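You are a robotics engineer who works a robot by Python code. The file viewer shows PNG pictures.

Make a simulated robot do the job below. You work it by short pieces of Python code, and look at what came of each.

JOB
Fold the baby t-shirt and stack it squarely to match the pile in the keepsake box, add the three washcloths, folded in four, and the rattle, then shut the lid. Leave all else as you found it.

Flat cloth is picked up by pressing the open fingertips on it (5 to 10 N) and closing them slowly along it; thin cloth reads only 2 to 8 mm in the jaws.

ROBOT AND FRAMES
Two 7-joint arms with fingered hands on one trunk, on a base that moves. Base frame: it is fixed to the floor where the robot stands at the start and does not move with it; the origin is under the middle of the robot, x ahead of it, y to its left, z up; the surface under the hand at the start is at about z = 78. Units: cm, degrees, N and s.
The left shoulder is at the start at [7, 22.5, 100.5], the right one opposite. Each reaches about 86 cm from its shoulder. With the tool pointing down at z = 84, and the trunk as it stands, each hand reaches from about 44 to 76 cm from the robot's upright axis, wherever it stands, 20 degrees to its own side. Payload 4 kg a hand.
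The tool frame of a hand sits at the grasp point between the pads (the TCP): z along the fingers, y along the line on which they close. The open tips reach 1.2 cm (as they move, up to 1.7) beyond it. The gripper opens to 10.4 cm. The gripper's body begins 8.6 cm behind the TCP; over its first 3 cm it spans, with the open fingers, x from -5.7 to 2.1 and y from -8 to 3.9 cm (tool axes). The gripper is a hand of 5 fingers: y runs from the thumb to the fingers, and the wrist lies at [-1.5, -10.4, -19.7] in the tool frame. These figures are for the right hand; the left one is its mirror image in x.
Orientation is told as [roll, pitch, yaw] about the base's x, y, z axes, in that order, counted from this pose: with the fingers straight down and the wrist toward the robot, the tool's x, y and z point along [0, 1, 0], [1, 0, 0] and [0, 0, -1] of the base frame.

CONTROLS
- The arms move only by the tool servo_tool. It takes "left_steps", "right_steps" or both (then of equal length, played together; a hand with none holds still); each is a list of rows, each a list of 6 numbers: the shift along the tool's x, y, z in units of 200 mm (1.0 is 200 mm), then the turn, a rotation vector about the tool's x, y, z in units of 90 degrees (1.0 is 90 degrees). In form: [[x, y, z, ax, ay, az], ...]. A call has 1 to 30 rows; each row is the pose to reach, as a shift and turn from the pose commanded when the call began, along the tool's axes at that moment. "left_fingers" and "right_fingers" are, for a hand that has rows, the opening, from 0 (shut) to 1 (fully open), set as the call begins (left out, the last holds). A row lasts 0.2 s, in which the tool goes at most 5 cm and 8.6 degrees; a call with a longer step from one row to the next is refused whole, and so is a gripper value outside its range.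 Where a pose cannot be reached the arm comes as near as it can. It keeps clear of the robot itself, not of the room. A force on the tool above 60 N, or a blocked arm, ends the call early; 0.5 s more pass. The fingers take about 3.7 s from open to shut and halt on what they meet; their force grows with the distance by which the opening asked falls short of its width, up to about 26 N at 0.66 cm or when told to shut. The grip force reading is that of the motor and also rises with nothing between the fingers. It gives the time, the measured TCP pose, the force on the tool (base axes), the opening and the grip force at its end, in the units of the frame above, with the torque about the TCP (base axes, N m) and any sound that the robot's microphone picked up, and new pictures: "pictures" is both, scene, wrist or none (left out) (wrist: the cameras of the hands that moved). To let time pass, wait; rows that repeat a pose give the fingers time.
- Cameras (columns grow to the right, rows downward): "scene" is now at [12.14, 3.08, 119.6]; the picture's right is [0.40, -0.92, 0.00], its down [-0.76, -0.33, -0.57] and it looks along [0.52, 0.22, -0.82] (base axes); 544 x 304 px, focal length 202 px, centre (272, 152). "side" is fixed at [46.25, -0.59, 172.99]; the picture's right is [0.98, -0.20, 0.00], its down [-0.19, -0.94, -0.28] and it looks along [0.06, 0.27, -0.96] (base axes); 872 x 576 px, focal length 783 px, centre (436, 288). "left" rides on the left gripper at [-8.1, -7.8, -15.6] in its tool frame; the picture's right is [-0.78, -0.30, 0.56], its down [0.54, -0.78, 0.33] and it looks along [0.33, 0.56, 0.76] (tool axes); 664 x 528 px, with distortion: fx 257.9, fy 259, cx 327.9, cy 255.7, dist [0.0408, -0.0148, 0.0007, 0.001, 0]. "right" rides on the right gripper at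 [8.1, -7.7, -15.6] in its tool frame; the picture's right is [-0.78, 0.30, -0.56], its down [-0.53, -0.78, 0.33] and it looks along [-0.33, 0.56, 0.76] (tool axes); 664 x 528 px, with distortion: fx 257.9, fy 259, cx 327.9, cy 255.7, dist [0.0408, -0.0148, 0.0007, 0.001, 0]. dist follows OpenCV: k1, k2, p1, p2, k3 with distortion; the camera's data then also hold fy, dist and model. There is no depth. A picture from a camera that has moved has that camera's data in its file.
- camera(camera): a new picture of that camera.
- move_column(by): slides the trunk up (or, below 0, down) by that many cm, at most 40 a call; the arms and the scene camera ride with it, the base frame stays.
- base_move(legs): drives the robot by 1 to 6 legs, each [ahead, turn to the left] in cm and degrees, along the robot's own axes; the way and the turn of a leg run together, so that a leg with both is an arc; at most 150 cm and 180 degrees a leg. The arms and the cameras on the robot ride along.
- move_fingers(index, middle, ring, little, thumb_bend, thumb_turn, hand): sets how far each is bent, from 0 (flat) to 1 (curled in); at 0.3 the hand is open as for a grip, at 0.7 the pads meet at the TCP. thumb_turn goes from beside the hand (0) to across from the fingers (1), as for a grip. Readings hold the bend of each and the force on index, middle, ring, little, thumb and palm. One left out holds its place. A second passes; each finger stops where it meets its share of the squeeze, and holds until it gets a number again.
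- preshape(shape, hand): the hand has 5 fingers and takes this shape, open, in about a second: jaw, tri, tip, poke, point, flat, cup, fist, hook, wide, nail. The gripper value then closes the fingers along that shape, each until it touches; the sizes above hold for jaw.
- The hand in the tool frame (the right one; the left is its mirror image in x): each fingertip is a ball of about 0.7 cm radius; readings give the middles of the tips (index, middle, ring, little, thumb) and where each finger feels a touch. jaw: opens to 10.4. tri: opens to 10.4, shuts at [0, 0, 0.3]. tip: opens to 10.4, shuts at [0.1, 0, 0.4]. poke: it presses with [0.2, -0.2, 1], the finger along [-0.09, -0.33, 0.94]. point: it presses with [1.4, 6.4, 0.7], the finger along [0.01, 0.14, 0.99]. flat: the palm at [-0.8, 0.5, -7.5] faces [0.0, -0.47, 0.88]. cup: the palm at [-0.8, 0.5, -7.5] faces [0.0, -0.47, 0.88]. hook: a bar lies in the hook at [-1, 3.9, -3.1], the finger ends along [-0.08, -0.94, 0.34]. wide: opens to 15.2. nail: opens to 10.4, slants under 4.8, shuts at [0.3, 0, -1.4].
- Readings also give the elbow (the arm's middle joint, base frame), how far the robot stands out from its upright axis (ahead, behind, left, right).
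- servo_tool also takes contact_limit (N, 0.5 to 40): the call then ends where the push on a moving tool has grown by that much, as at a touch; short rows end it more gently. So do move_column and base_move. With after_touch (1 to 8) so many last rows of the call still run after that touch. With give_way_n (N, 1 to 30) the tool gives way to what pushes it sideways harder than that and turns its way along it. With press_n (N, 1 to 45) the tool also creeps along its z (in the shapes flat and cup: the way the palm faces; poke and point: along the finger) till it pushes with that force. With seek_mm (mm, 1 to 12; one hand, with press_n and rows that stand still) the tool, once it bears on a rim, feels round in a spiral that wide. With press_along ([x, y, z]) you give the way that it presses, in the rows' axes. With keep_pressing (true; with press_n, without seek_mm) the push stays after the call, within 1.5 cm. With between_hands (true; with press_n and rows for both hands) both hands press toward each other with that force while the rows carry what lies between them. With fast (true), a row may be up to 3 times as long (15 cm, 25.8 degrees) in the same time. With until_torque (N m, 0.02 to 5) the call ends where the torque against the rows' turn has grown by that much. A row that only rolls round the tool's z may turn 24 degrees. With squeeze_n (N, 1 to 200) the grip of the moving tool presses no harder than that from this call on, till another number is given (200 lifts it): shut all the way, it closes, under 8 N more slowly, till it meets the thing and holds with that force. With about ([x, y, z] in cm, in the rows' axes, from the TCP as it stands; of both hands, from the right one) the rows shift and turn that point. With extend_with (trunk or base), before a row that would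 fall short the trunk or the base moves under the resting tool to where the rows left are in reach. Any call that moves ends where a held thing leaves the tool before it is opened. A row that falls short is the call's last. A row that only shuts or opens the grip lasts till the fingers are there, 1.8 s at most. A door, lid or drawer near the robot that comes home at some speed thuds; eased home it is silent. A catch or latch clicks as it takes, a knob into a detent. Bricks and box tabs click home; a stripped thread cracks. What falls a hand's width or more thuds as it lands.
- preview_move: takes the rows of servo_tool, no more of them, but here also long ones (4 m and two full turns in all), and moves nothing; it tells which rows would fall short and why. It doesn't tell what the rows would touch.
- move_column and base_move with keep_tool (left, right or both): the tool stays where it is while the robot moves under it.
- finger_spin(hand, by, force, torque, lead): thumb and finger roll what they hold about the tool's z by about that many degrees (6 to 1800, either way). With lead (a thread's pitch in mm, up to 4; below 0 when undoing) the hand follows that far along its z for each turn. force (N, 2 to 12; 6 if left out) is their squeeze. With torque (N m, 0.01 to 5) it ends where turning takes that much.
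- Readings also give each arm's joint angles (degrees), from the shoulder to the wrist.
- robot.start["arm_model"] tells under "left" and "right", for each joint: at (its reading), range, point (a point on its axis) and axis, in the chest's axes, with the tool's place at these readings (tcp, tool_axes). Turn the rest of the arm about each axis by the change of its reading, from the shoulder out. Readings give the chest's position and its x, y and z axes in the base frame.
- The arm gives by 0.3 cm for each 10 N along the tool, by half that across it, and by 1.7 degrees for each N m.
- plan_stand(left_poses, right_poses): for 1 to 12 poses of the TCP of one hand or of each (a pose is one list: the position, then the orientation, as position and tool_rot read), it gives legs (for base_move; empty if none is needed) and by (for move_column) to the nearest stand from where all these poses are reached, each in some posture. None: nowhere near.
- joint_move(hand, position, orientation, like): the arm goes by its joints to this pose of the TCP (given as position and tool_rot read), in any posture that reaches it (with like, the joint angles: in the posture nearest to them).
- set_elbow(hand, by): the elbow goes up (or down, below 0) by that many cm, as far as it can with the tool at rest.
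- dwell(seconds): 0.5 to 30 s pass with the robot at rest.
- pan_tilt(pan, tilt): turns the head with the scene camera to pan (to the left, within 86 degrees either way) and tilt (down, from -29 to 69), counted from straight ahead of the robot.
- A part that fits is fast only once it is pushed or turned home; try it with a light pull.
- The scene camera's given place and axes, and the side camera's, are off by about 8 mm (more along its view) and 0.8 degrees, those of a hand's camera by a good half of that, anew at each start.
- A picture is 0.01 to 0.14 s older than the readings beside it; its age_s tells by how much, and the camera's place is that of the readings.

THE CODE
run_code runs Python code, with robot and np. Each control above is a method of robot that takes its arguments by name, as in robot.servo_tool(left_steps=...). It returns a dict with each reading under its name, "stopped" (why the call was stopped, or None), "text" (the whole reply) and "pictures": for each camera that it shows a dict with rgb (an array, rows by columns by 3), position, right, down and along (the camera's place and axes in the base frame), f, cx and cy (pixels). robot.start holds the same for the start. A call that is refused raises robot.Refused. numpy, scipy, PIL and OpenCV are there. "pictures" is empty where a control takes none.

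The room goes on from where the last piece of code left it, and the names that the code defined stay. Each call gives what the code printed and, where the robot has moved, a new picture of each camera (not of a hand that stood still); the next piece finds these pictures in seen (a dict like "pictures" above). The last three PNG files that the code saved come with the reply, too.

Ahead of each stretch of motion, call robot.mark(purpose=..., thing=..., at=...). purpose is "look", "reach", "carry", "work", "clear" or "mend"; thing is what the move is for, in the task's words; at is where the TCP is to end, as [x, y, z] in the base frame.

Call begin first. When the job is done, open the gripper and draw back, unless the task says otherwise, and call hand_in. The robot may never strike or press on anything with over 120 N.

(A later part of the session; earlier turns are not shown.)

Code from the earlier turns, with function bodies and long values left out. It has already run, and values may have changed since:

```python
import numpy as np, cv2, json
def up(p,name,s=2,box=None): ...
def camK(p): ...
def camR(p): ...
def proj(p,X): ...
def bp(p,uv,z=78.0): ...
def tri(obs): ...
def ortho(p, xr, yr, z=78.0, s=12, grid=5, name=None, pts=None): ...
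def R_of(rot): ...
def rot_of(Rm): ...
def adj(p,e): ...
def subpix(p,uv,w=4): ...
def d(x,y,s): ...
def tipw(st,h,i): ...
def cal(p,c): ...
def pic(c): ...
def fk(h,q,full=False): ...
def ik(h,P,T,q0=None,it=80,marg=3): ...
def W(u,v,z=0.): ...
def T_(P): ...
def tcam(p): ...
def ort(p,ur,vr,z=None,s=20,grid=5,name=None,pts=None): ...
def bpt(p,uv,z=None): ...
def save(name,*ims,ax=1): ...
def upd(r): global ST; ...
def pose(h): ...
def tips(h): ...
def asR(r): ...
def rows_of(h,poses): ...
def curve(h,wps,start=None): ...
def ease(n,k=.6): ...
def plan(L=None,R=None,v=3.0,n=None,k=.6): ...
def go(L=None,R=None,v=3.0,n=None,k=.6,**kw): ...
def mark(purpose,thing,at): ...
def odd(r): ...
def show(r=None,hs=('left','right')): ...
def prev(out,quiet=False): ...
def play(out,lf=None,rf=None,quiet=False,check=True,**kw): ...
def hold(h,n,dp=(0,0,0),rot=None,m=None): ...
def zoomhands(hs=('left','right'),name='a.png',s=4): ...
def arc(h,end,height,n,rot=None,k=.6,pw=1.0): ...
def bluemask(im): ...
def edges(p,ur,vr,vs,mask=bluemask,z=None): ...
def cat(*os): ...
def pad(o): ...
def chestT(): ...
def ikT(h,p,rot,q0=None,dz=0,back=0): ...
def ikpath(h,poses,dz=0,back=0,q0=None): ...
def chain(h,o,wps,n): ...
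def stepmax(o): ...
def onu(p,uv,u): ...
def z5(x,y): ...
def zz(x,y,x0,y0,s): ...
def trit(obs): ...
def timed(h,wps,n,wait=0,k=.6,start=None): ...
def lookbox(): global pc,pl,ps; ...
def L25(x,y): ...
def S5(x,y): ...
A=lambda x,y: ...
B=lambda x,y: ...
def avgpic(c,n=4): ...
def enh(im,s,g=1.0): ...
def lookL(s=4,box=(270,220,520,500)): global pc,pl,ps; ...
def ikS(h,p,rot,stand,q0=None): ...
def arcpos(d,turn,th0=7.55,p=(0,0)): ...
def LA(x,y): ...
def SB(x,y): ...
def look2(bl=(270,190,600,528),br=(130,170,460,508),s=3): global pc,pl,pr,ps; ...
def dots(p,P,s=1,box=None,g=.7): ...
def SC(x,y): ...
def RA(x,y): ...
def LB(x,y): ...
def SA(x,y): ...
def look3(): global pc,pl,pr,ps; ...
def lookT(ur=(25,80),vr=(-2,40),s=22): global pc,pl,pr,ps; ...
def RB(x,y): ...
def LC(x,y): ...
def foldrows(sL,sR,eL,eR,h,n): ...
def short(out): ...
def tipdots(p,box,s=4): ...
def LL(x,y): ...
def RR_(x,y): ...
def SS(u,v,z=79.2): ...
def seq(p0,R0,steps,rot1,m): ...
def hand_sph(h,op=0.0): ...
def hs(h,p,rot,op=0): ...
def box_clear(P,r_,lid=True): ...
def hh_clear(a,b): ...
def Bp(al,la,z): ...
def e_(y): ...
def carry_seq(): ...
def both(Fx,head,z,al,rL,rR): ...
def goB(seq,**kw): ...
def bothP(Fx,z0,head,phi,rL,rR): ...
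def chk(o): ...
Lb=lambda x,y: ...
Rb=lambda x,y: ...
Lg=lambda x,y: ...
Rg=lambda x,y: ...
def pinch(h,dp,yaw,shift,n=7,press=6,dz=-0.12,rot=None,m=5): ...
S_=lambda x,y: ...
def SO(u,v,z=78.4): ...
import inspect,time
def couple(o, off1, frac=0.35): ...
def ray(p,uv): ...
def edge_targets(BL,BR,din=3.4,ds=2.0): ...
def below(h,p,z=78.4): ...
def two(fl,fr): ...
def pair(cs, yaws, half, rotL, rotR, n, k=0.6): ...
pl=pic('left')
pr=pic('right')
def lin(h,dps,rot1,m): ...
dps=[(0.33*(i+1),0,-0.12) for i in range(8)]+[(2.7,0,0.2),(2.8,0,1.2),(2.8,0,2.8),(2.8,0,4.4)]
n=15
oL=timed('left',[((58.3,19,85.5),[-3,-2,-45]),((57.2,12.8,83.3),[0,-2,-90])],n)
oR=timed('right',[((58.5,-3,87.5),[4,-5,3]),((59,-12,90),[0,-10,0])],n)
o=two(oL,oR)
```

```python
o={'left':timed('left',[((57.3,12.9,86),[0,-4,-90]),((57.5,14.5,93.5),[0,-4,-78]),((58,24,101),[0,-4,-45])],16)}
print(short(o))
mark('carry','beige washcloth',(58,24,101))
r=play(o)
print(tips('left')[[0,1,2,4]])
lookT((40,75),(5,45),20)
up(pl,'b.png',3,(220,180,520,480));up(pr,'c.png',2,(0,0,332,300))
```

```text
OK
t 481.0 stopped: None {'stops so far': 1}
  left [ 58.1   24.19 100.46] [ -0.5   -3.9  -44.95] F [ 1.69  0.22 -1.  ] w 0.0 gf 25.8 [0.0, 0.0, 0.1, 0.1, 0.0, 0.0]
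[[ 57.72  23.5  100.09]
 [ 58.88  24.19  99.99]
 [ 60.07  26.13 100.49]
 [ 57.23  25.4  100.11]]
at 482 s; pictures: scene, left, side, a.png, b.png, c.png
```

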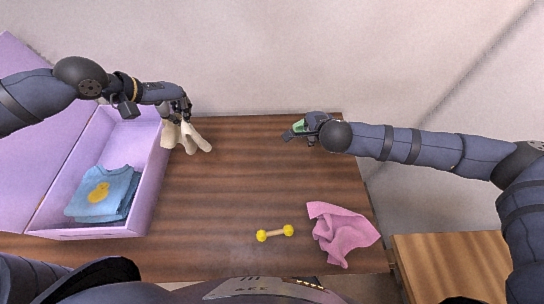

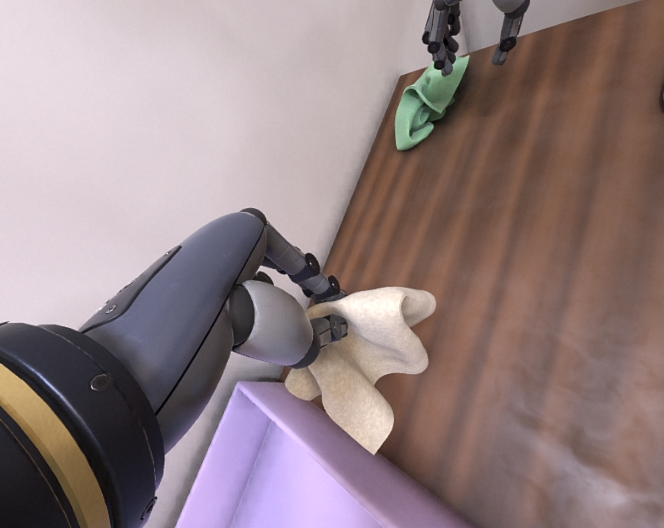

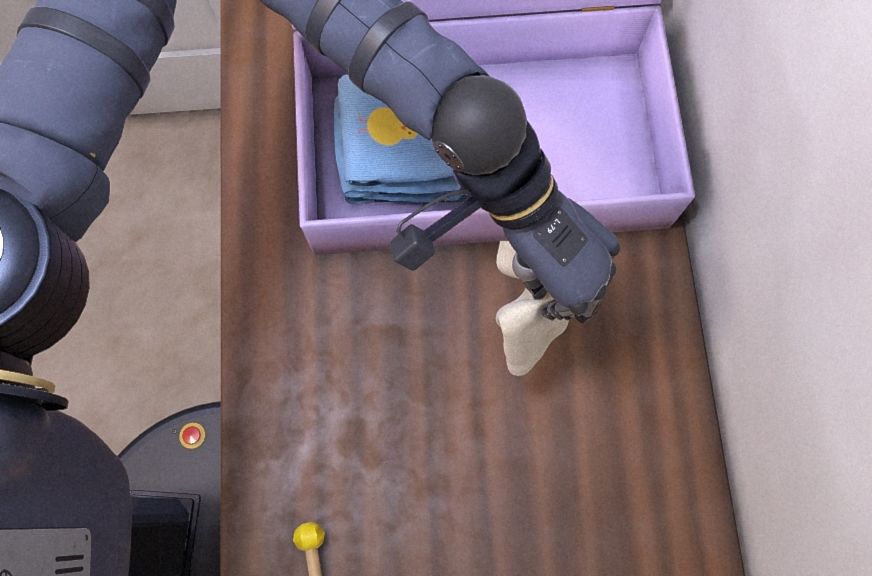

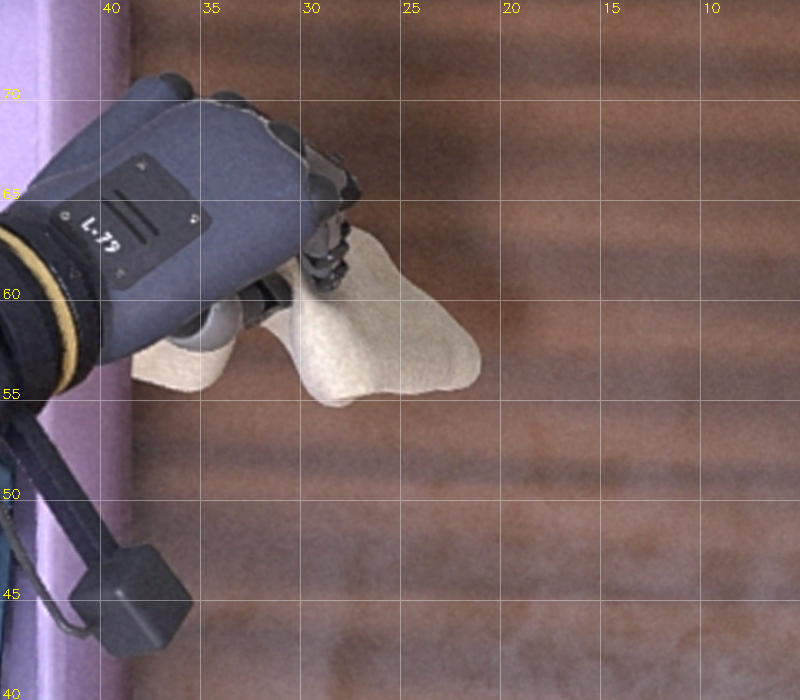

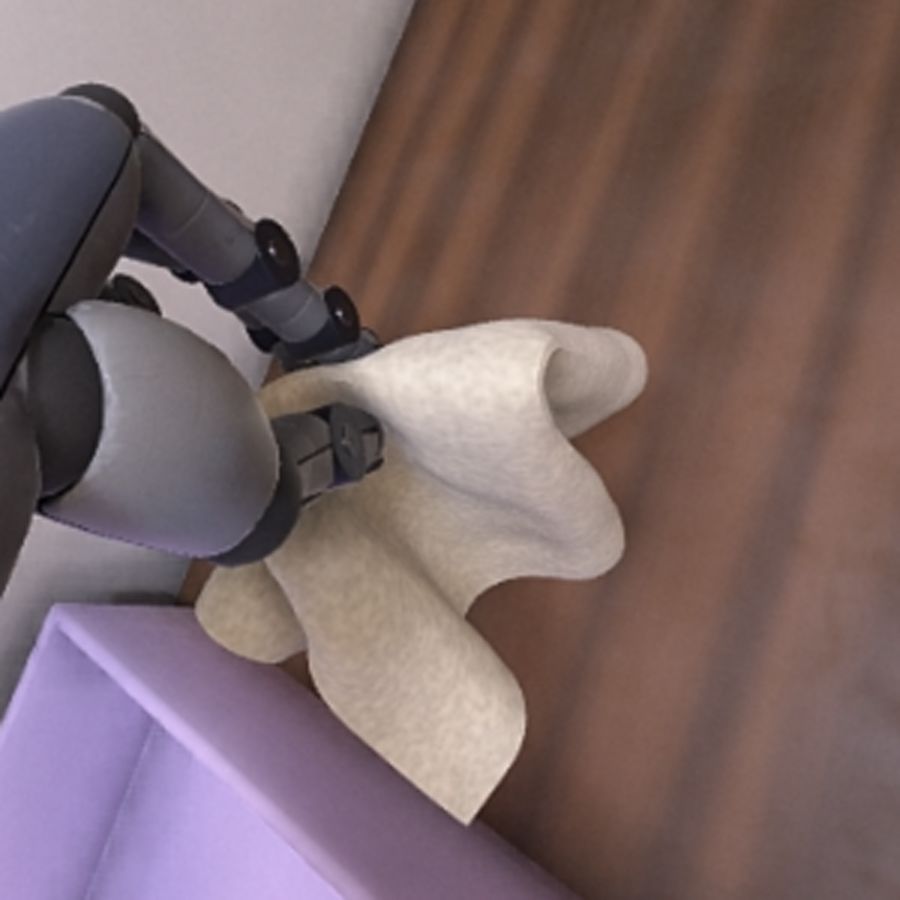

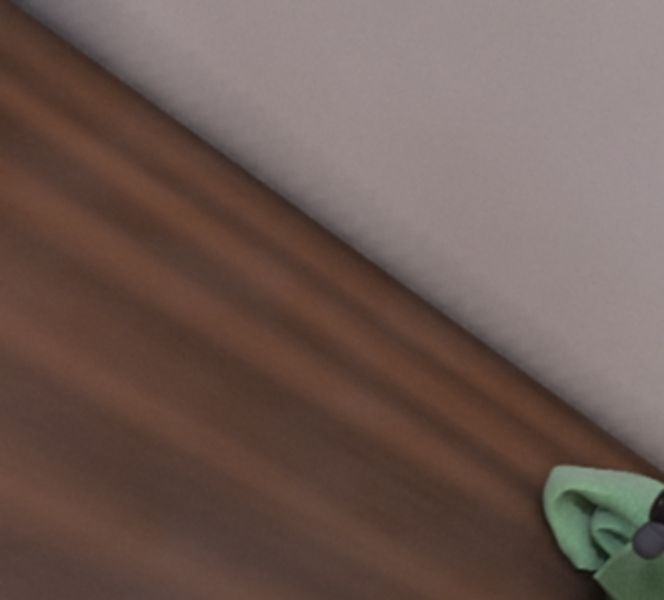

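```python
time.sleep(2)
pl=avgpic('left',4);pc=avgpic('scene',6);pr=avgpic('right',4);ps=avgpic('side',3)
up(pl,'a.png',4,(260,260,470,480));up(pc,'b.png',10,(140,95,235,170));up(ps,'c.png',5,(470,220,630,390))
print(proj(tcam(pr),np.array([[58,24,95]])))
```

```text
[[-10000. -10000.]]
at 483 s; pictures: a.png, b.png, c.png
```

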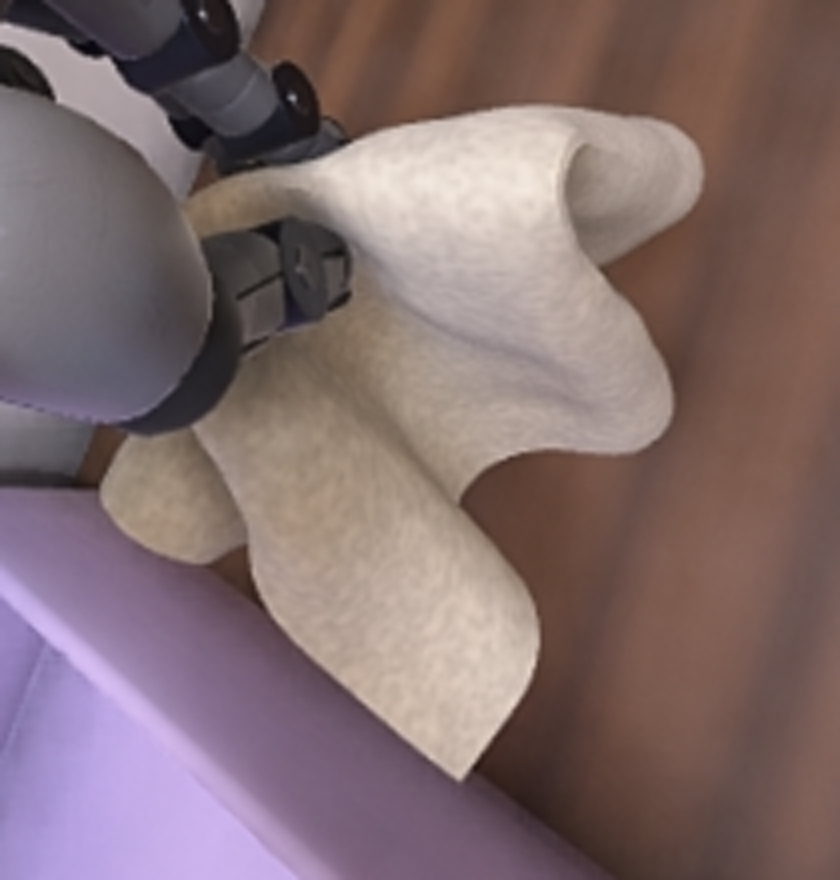

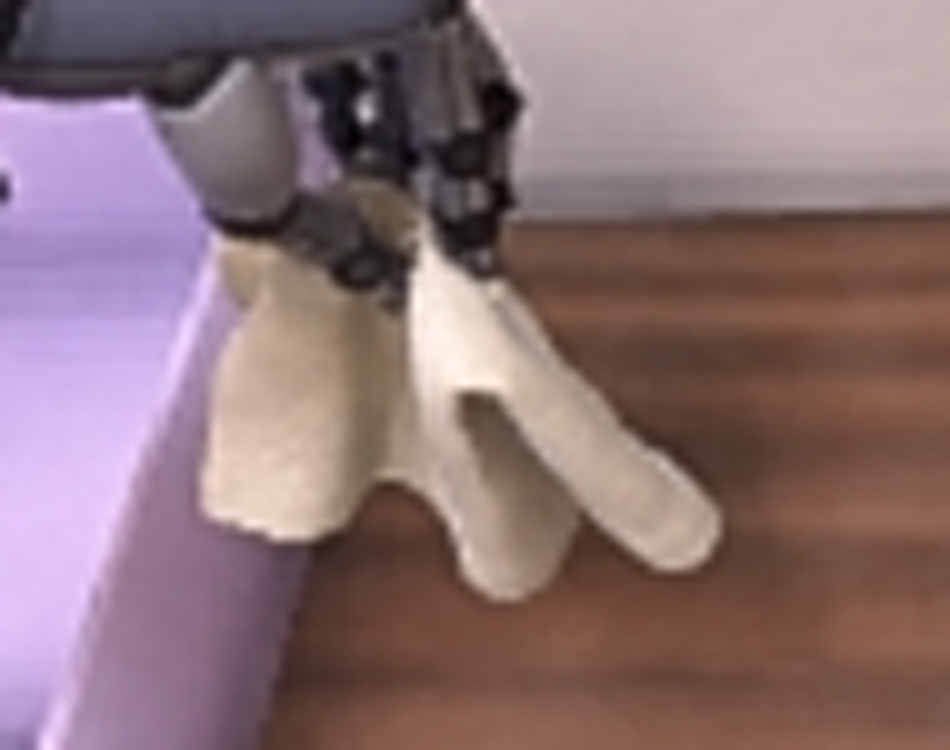

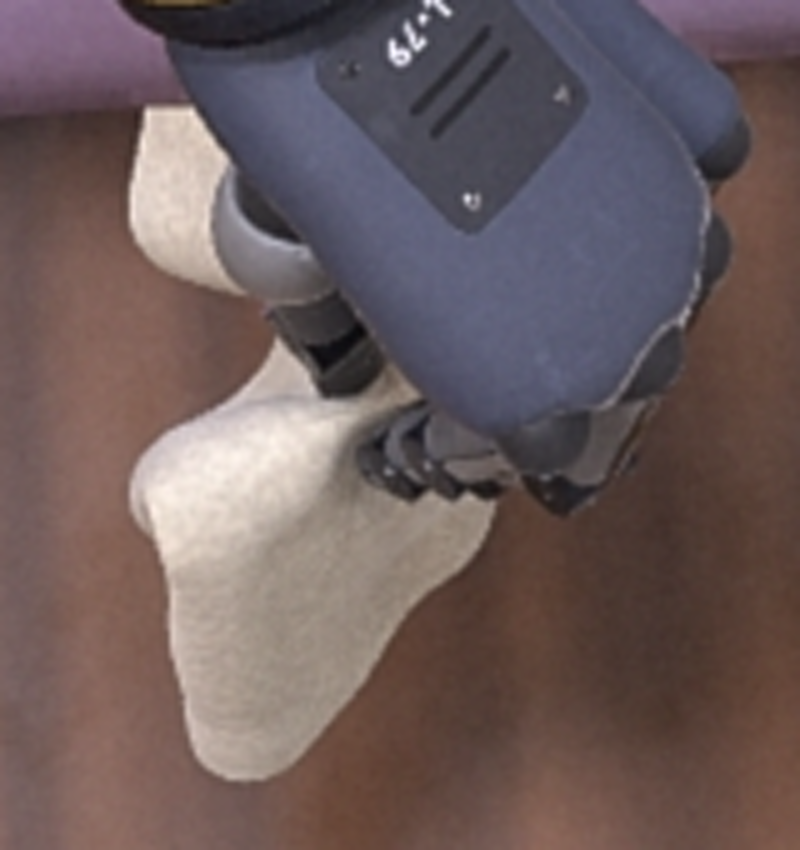

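```python
o={'left':timed('left',[((61.5,36,103),[0,-18,-25]),((65,50,102),[0,-36,-6]),((67,53,96),[0,-45,0])],16)}
print(short(o),min(box_clear(*hs('left',q[0],rot_of(q[1]),0.0)) for q in o['left']))
mark('carry','beige washcloth',(67,53,96))
r=play(o)
print('elbow',T_(np.array(r['left']['elbow'])) if 'left' in r and 'elbow' in r['left'] else [k for k in r])
time.sleep(1)
lookT((40,85),(35,70),20)
up(pl,'b.png',3,(220,180,520,480));up(pc,'c.png',8,(70,80,200,190))
```

```text
OK 7.0923454531540555
t 488.2 stopped: None {'stops so far': 1}
  left [66.99 52.99 96.15] [  0.3  -45.    -0.05] F [1.01 1.55 0.5 ] w 0.0 gf 25.8 [0.0, 0.0, 0.1, 0.0, 0.0, 0.0]
elbow ['stopped', 'text', 't', 'left_position', 'left_tool_rot', 'left_wrist_force', 'left_wrist_torque', 'left_grip_width', 'left_finger_force', 'left_shape', 'left_bend', 'left_finger forces', 'left_fingertips', 'left_joint angles', 'left_elbow', 'right_position', 'right_tool_rot', 'right_wrist_force', 'right_wrist_torque', 'right_grip_width', 'right_finger_force', 'right_shape', 'right_bend', 'right_finger forces', 'right_fingertips', 'right_joint angles', 'right_elbow', "left joints allow a turn about the tool's z of", 'trunk travel left (down, up)', 'robot x, y, heading', 'stands out', 'chest position', 'chest axes', 'head pan, tilt', 'stops so far', 'pictures']
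at 489 s; pictures: scene, left, side, a.png, b.png, c.png
```

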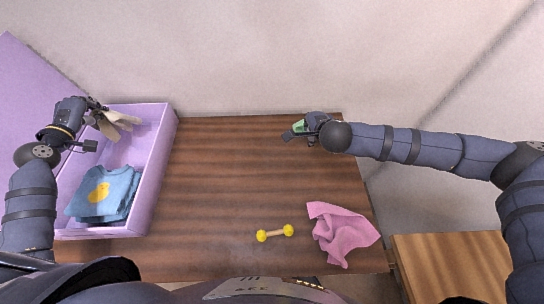

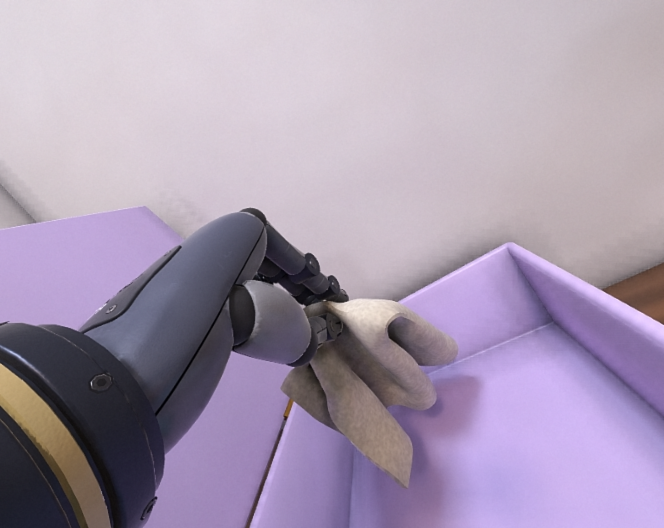

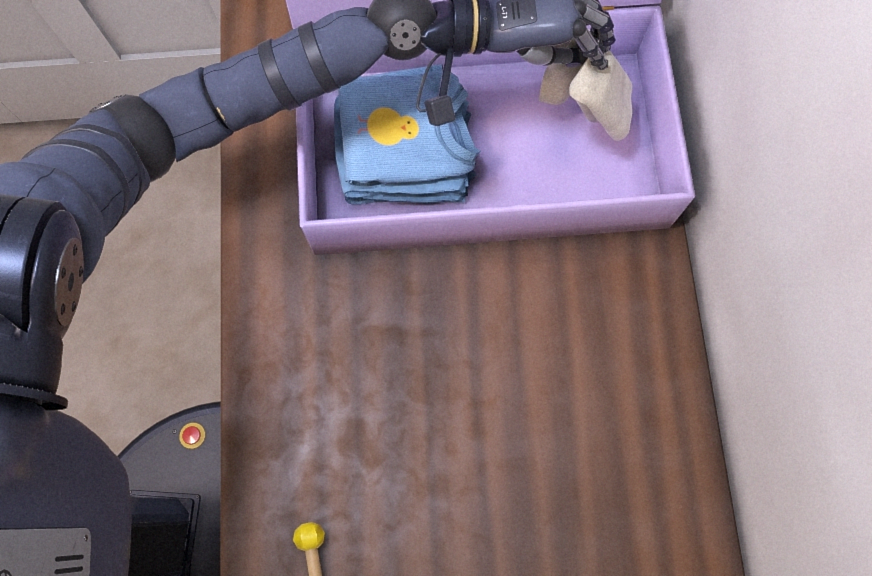

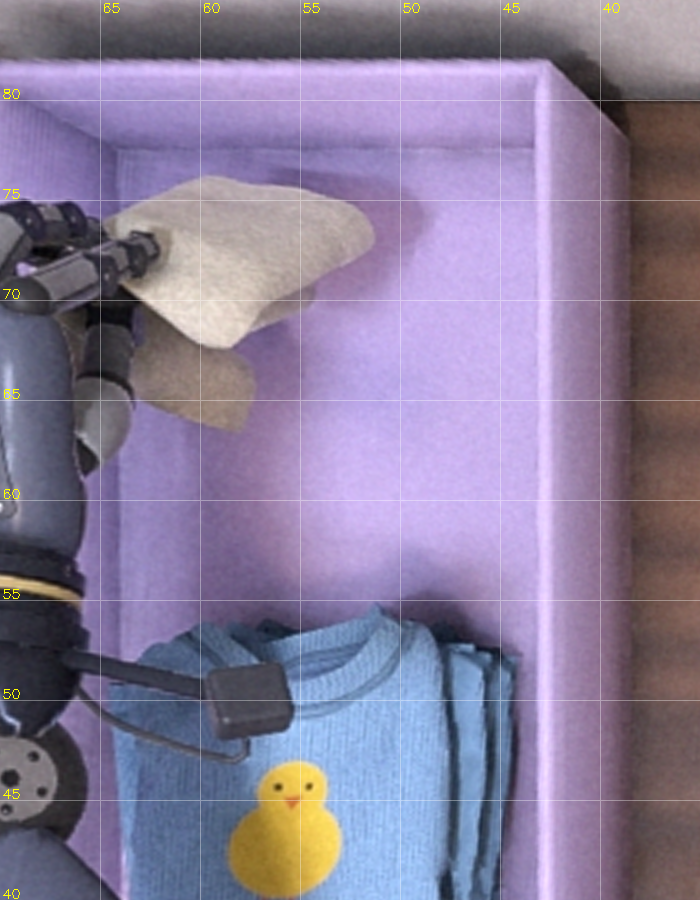

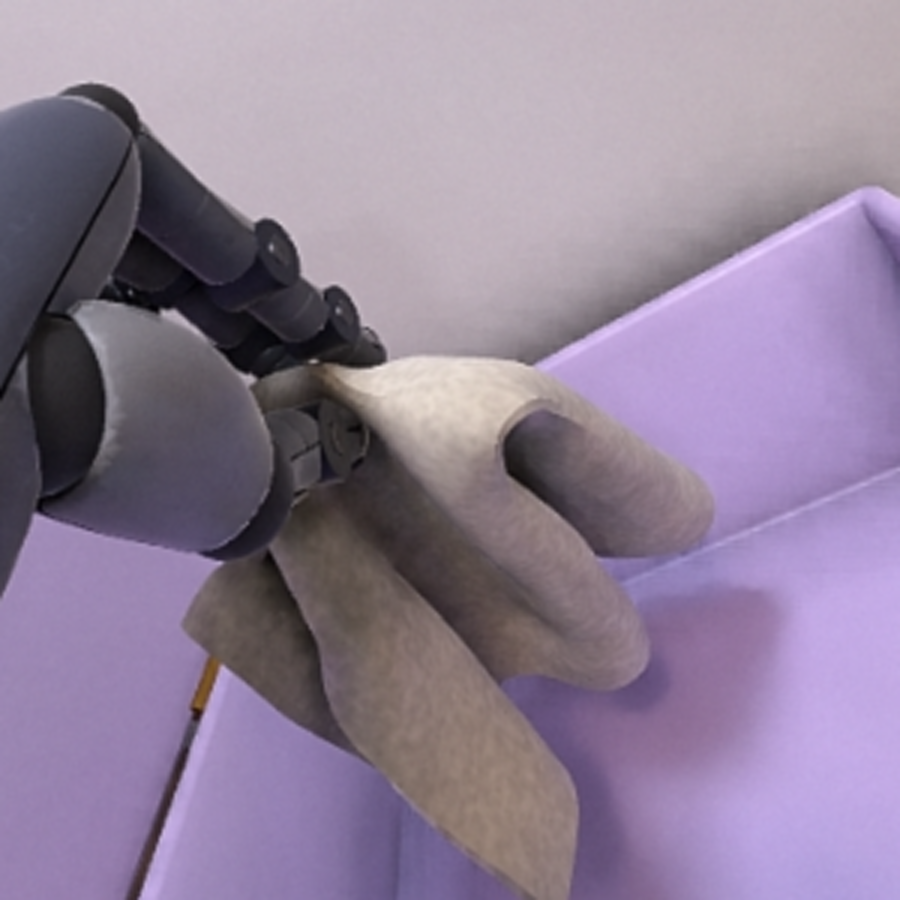

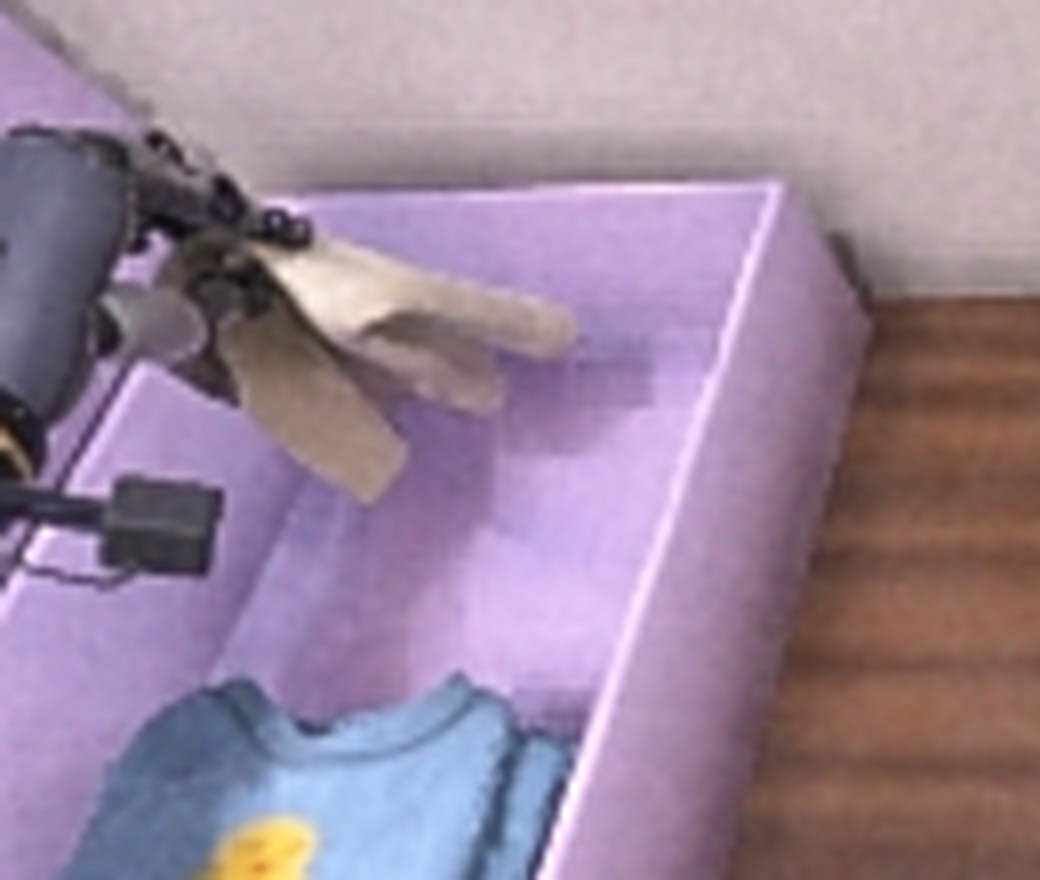

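```python
o={'left':timed('left',[((65.5,50,102.5),[0,-34,-10]),((61,36,103),[0,-15,-42]),((57.5,20,98),[0,-3,-78]),((57,17,88),[0,-2,-90])],22)}
print(short(o),min(box_clear(*hs('left',q[0],rot_of(q[1]),0.0)) for q in o['left']))
mark('mend','beige washcloth',(57,17,88))
r=play(o)
lookT((40,75),(0,35),20)
up(pl,'b.png',3,(220,180,520,480));up(pc,'c.png',8,(170,110,280,200))
```

```text
OK 7.365472031819633
t 493.8 stopped: None {'stops so far': 1}
  left [56.98 17.03 87.92] [  0.    -2.2  -90.15] F [0.96 1.14 0.  ] w 0.0 gf 26.1 [0.0, 0.0, 0.0, 0.1, 0.1, 0.0]
at 494 s; pictures: scene, left, side, a.png, b.png, c.png
```

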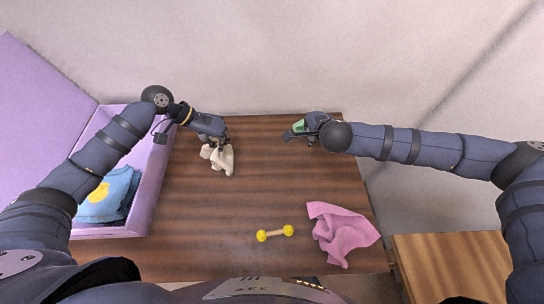

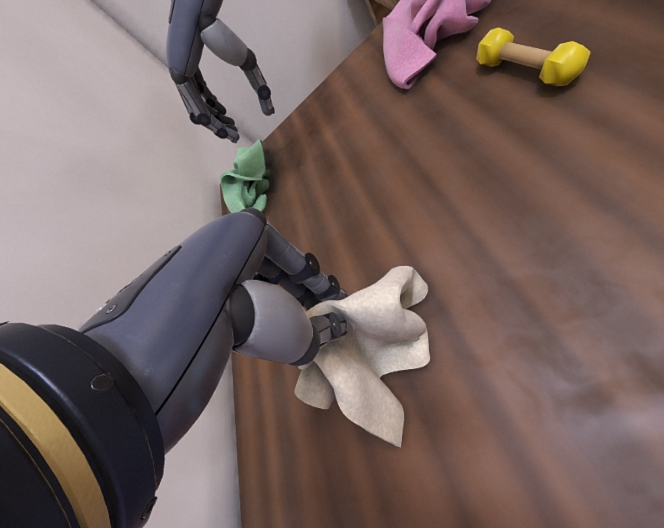

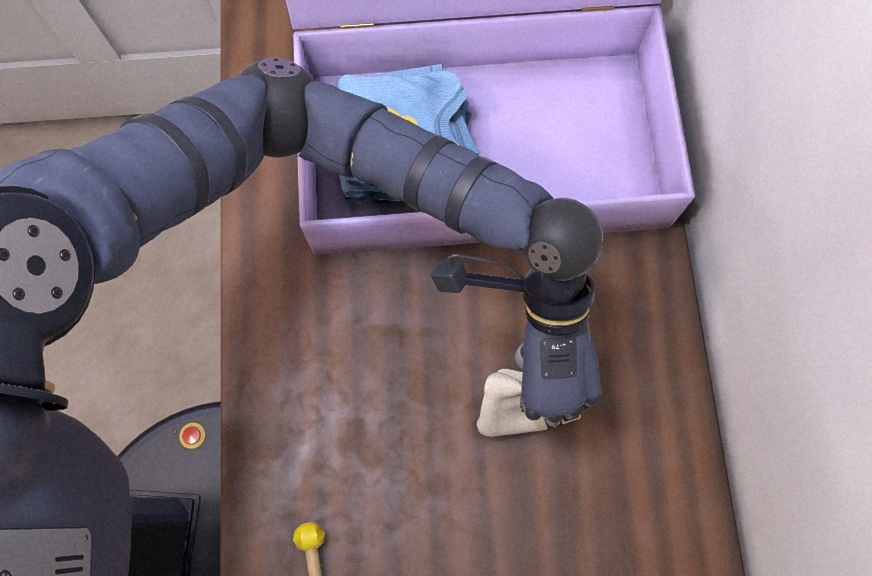

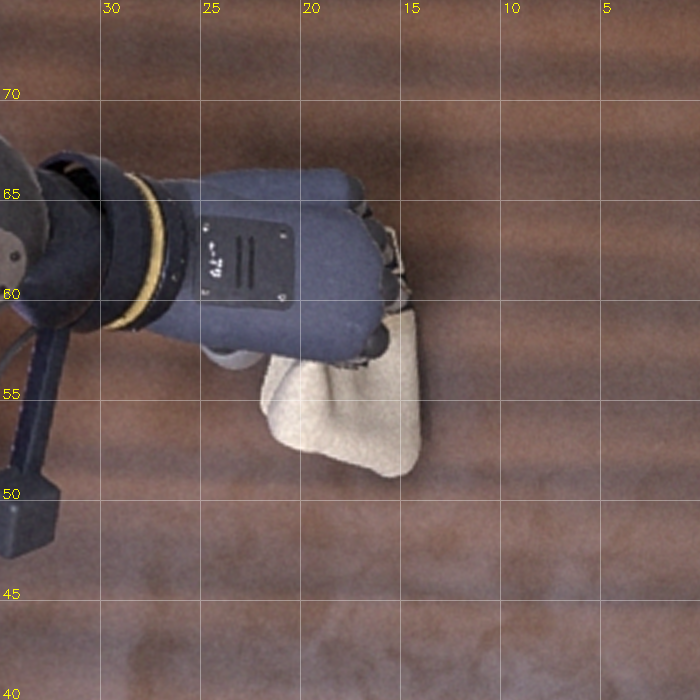

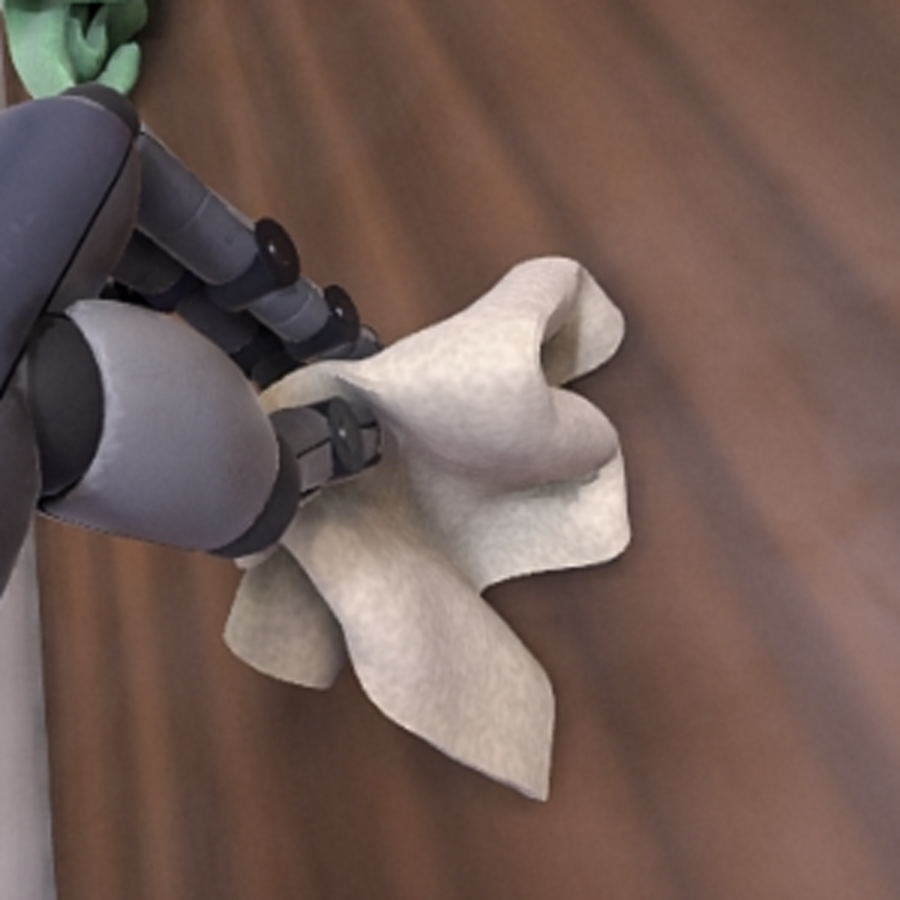

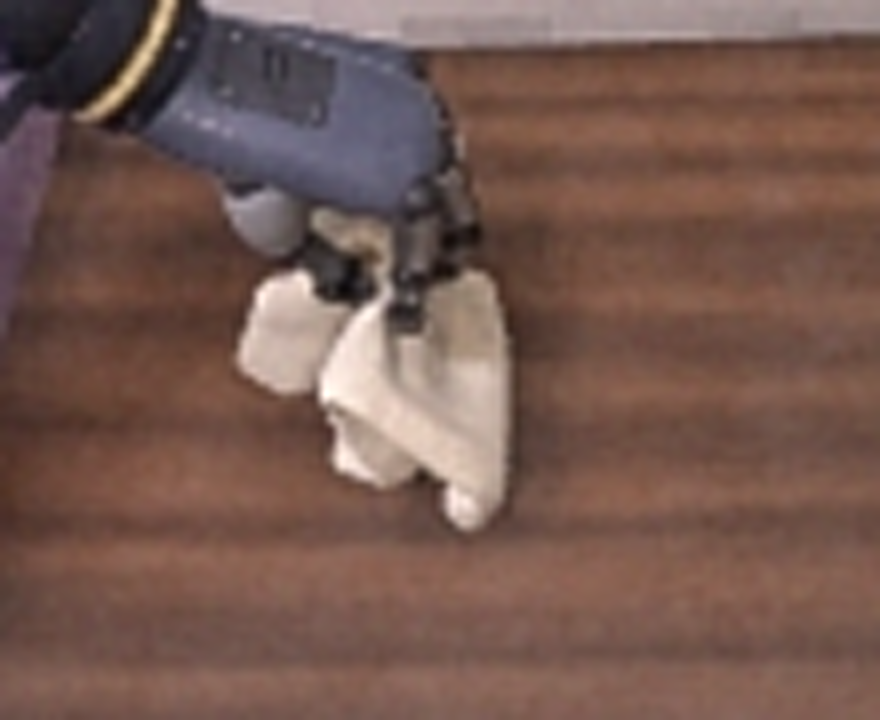

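```python
o={'left':timed('left',[((57,12,85.3),[0,4,-90]),((57,6,81.6),[0,10,-90])],9),'right':hold('right',9)}
chk(o);print(short(o))
mark('work','beige washcloth',(57,6,81.6))
r=play({'left':o['left']})
lookT((42,72),(-3,27),26)
up(pl,'b.png',3,(220,200,520,528));up(pc,'c.png',8,(190,120,300,200))
```

```text
hh 11.2 box [np.float64(17.0), np.float64(17.8)]
OK
t 496.5 stopped: None {'stops so far': 1}
  left [56.96  6.04 81.58] [  0.3   10.3  -89.85] F [2.44 2.14 0.  ] w 0.0 gf 25.9 [0.0, 0.0, 0.0, 0.0, 0.1, 0.0]
at 497 s; pictures: scene, left, side, a.png, b.png, c.png
```

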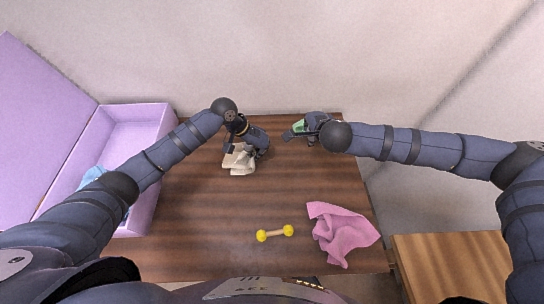

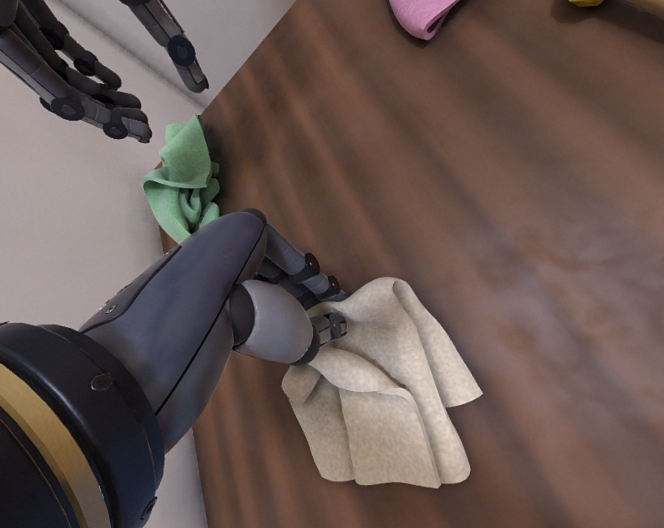

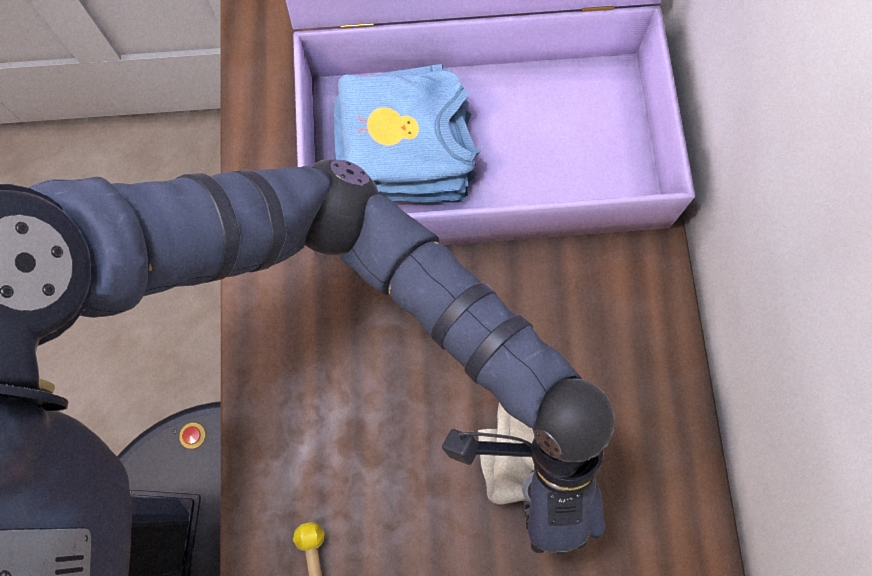

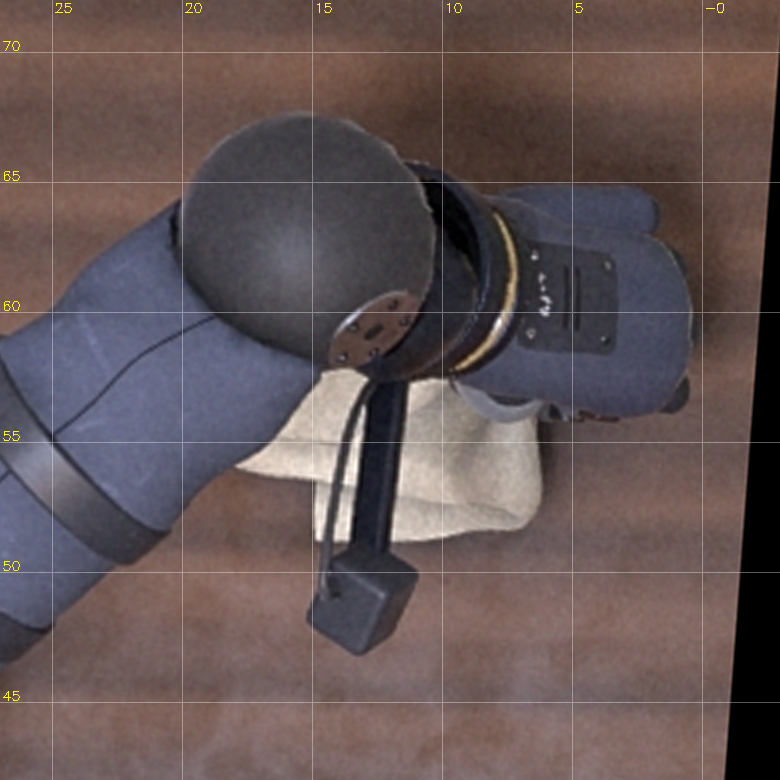

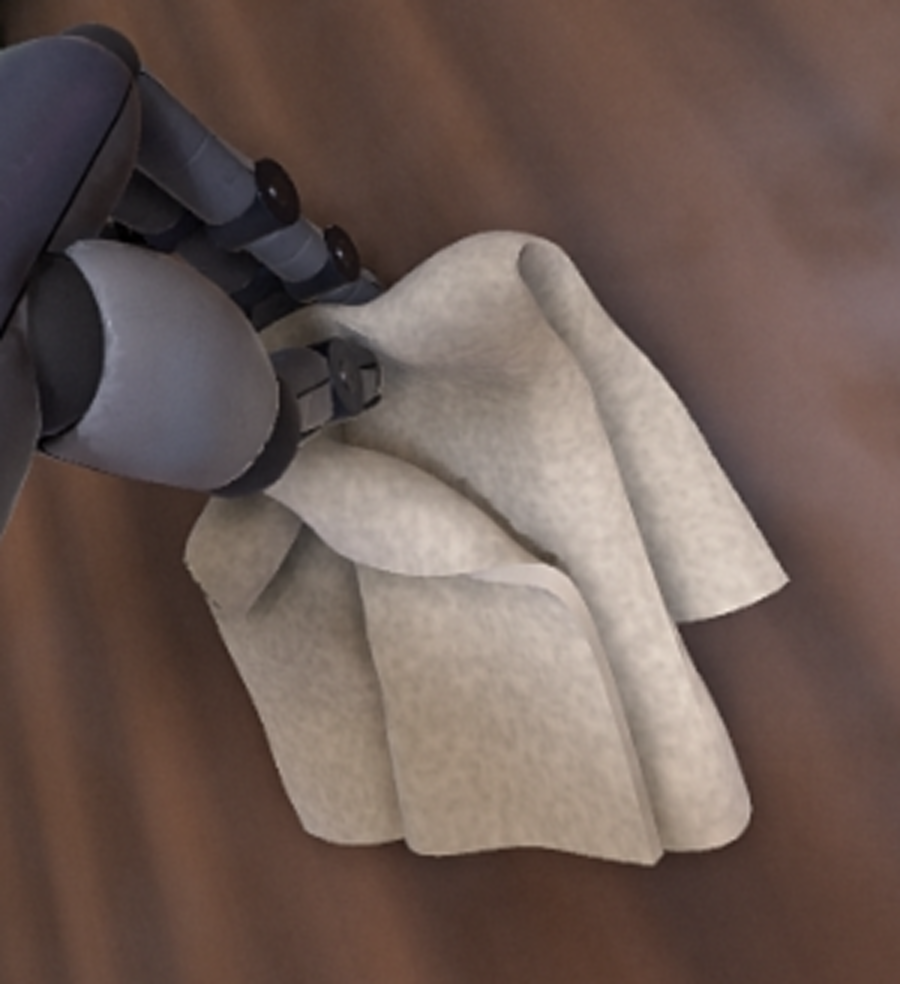

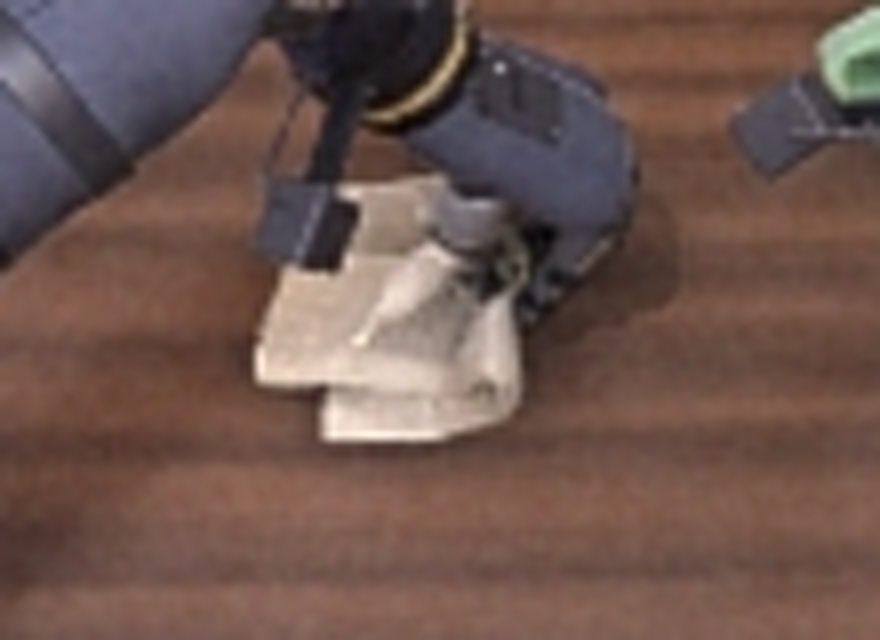

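```python
for rot in ([75,0,0],[75,0,20],[75,0,40],[60,-10,20],[90,0,20],[75,0,-20]):
    o={'right':timed('right',[((52,-10,92),list(np.array(rot)*0.5)),((50,2,91),rot)],20)}
    print('R',rot,short(o))
for rot in ([-75,0,0],[-75,0,-20],[-75,0,-40],[-90,0,-20],[-75,0,20]):
    o={'left':timed('left',[((54,10,92),[rot[0]/2,0,-50]),((50,8,90),rot)],26)}
    print('L',rot,short(o))
print(r['left_joint angles'],r['right_joint angles'],T_(np.array(r['chest position'])))
print([ (j['range']) for j in robot.start['arm_model']['left']['joints']] if 'joints' in robot.start['arm_model']['left'] else list(robot.start['arm_model']['left']))
```

```text
R [75, 0, 0] OK
R [75, 0, 20] OK
R [75, 0, 40] OK
R [60, -10, 20] OK
R [90, 0, 20] OK
R [75, 0, -20] OK
L [-75, 0, 0] OK
L [-75, 0, -20] OK
L [-75, 0, -40] OK
L [-90, 0, -20] OK
L [-75, 0, 20] OK
[37.4, 29.7, -48.5, 92.2, 63.1, -76.9, -40.4] [68.1, 35.5, -92.8, 113.1, 20.7, -71.8, 82.6] [  6.7    2.1  122.62]
['at', 'range', 'point', 'axis', 'slides', 'tcp', 'tool_axes']
at 497 s; pictures: scene, side
```

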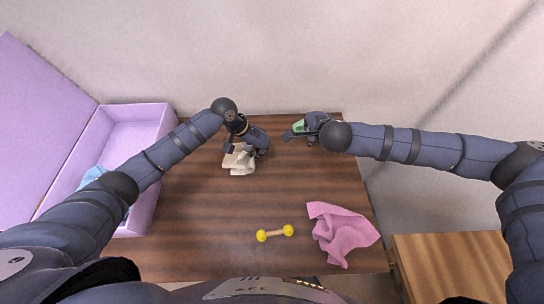

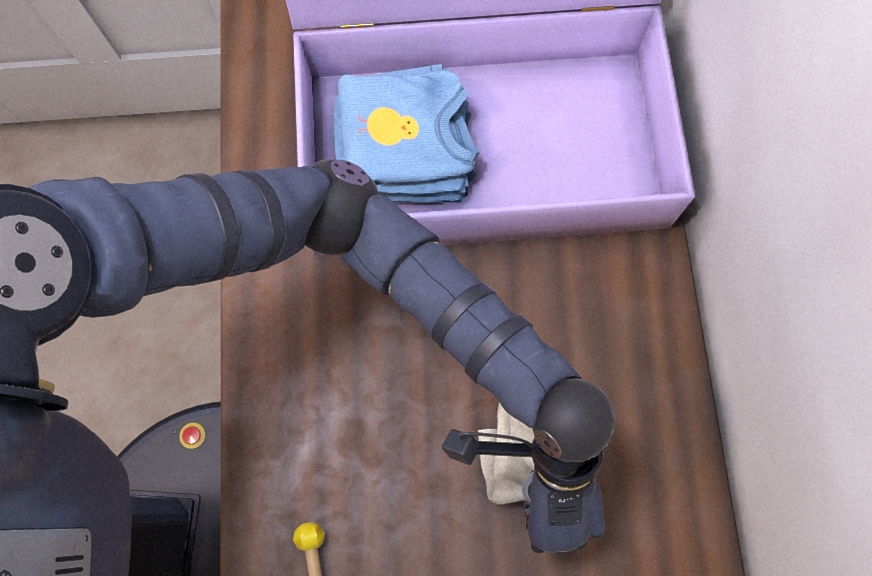

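```python
n=18
oL=timed('left',[((55.5,8,91),[0,0,-65]),((53,10,103),[-5,-5,-5])],n)
oR=timed('right',[((53,-12,92),[35,-5,5]),((47,-7,93),[72,0,10])],n)
o=two(oL,oR);chk(o);print(short(o))
mark('mend','beige washcloth',(53,10,103))
r=play(o)
time.sleep(1.5)
lookT((35,70),(-3,30),24)
up(pl,'b.png',3,(240,220,540,528));up(pr,'c.png',2,(100,50,550,450))
```

```text
hh 11.6 box [np.float64(17.1), np.float64(18.1)]
OK
t 500.6 stopped: None {'stops so far': 1}
  left [ 53.03  10.04 103.01] [-4.9  -4.9  -5.05] F [ 1.48  1.   -2.  ] w 0.0 gf 25.5 [0.0, 0.0, 0.0, 0.0, 0.0, 0.0]
  right [46.96 -6.97 92.98] [71.9   0.    9.95] F [-1.02  0.07 -1.3 ] w 4.18 gf 0.1 [0.0, 0.1, 0.0, 0.0, 0.0, 0.0]
at 502 s; pictures: scene, right, left, side, a.png, b.png, c.png
```

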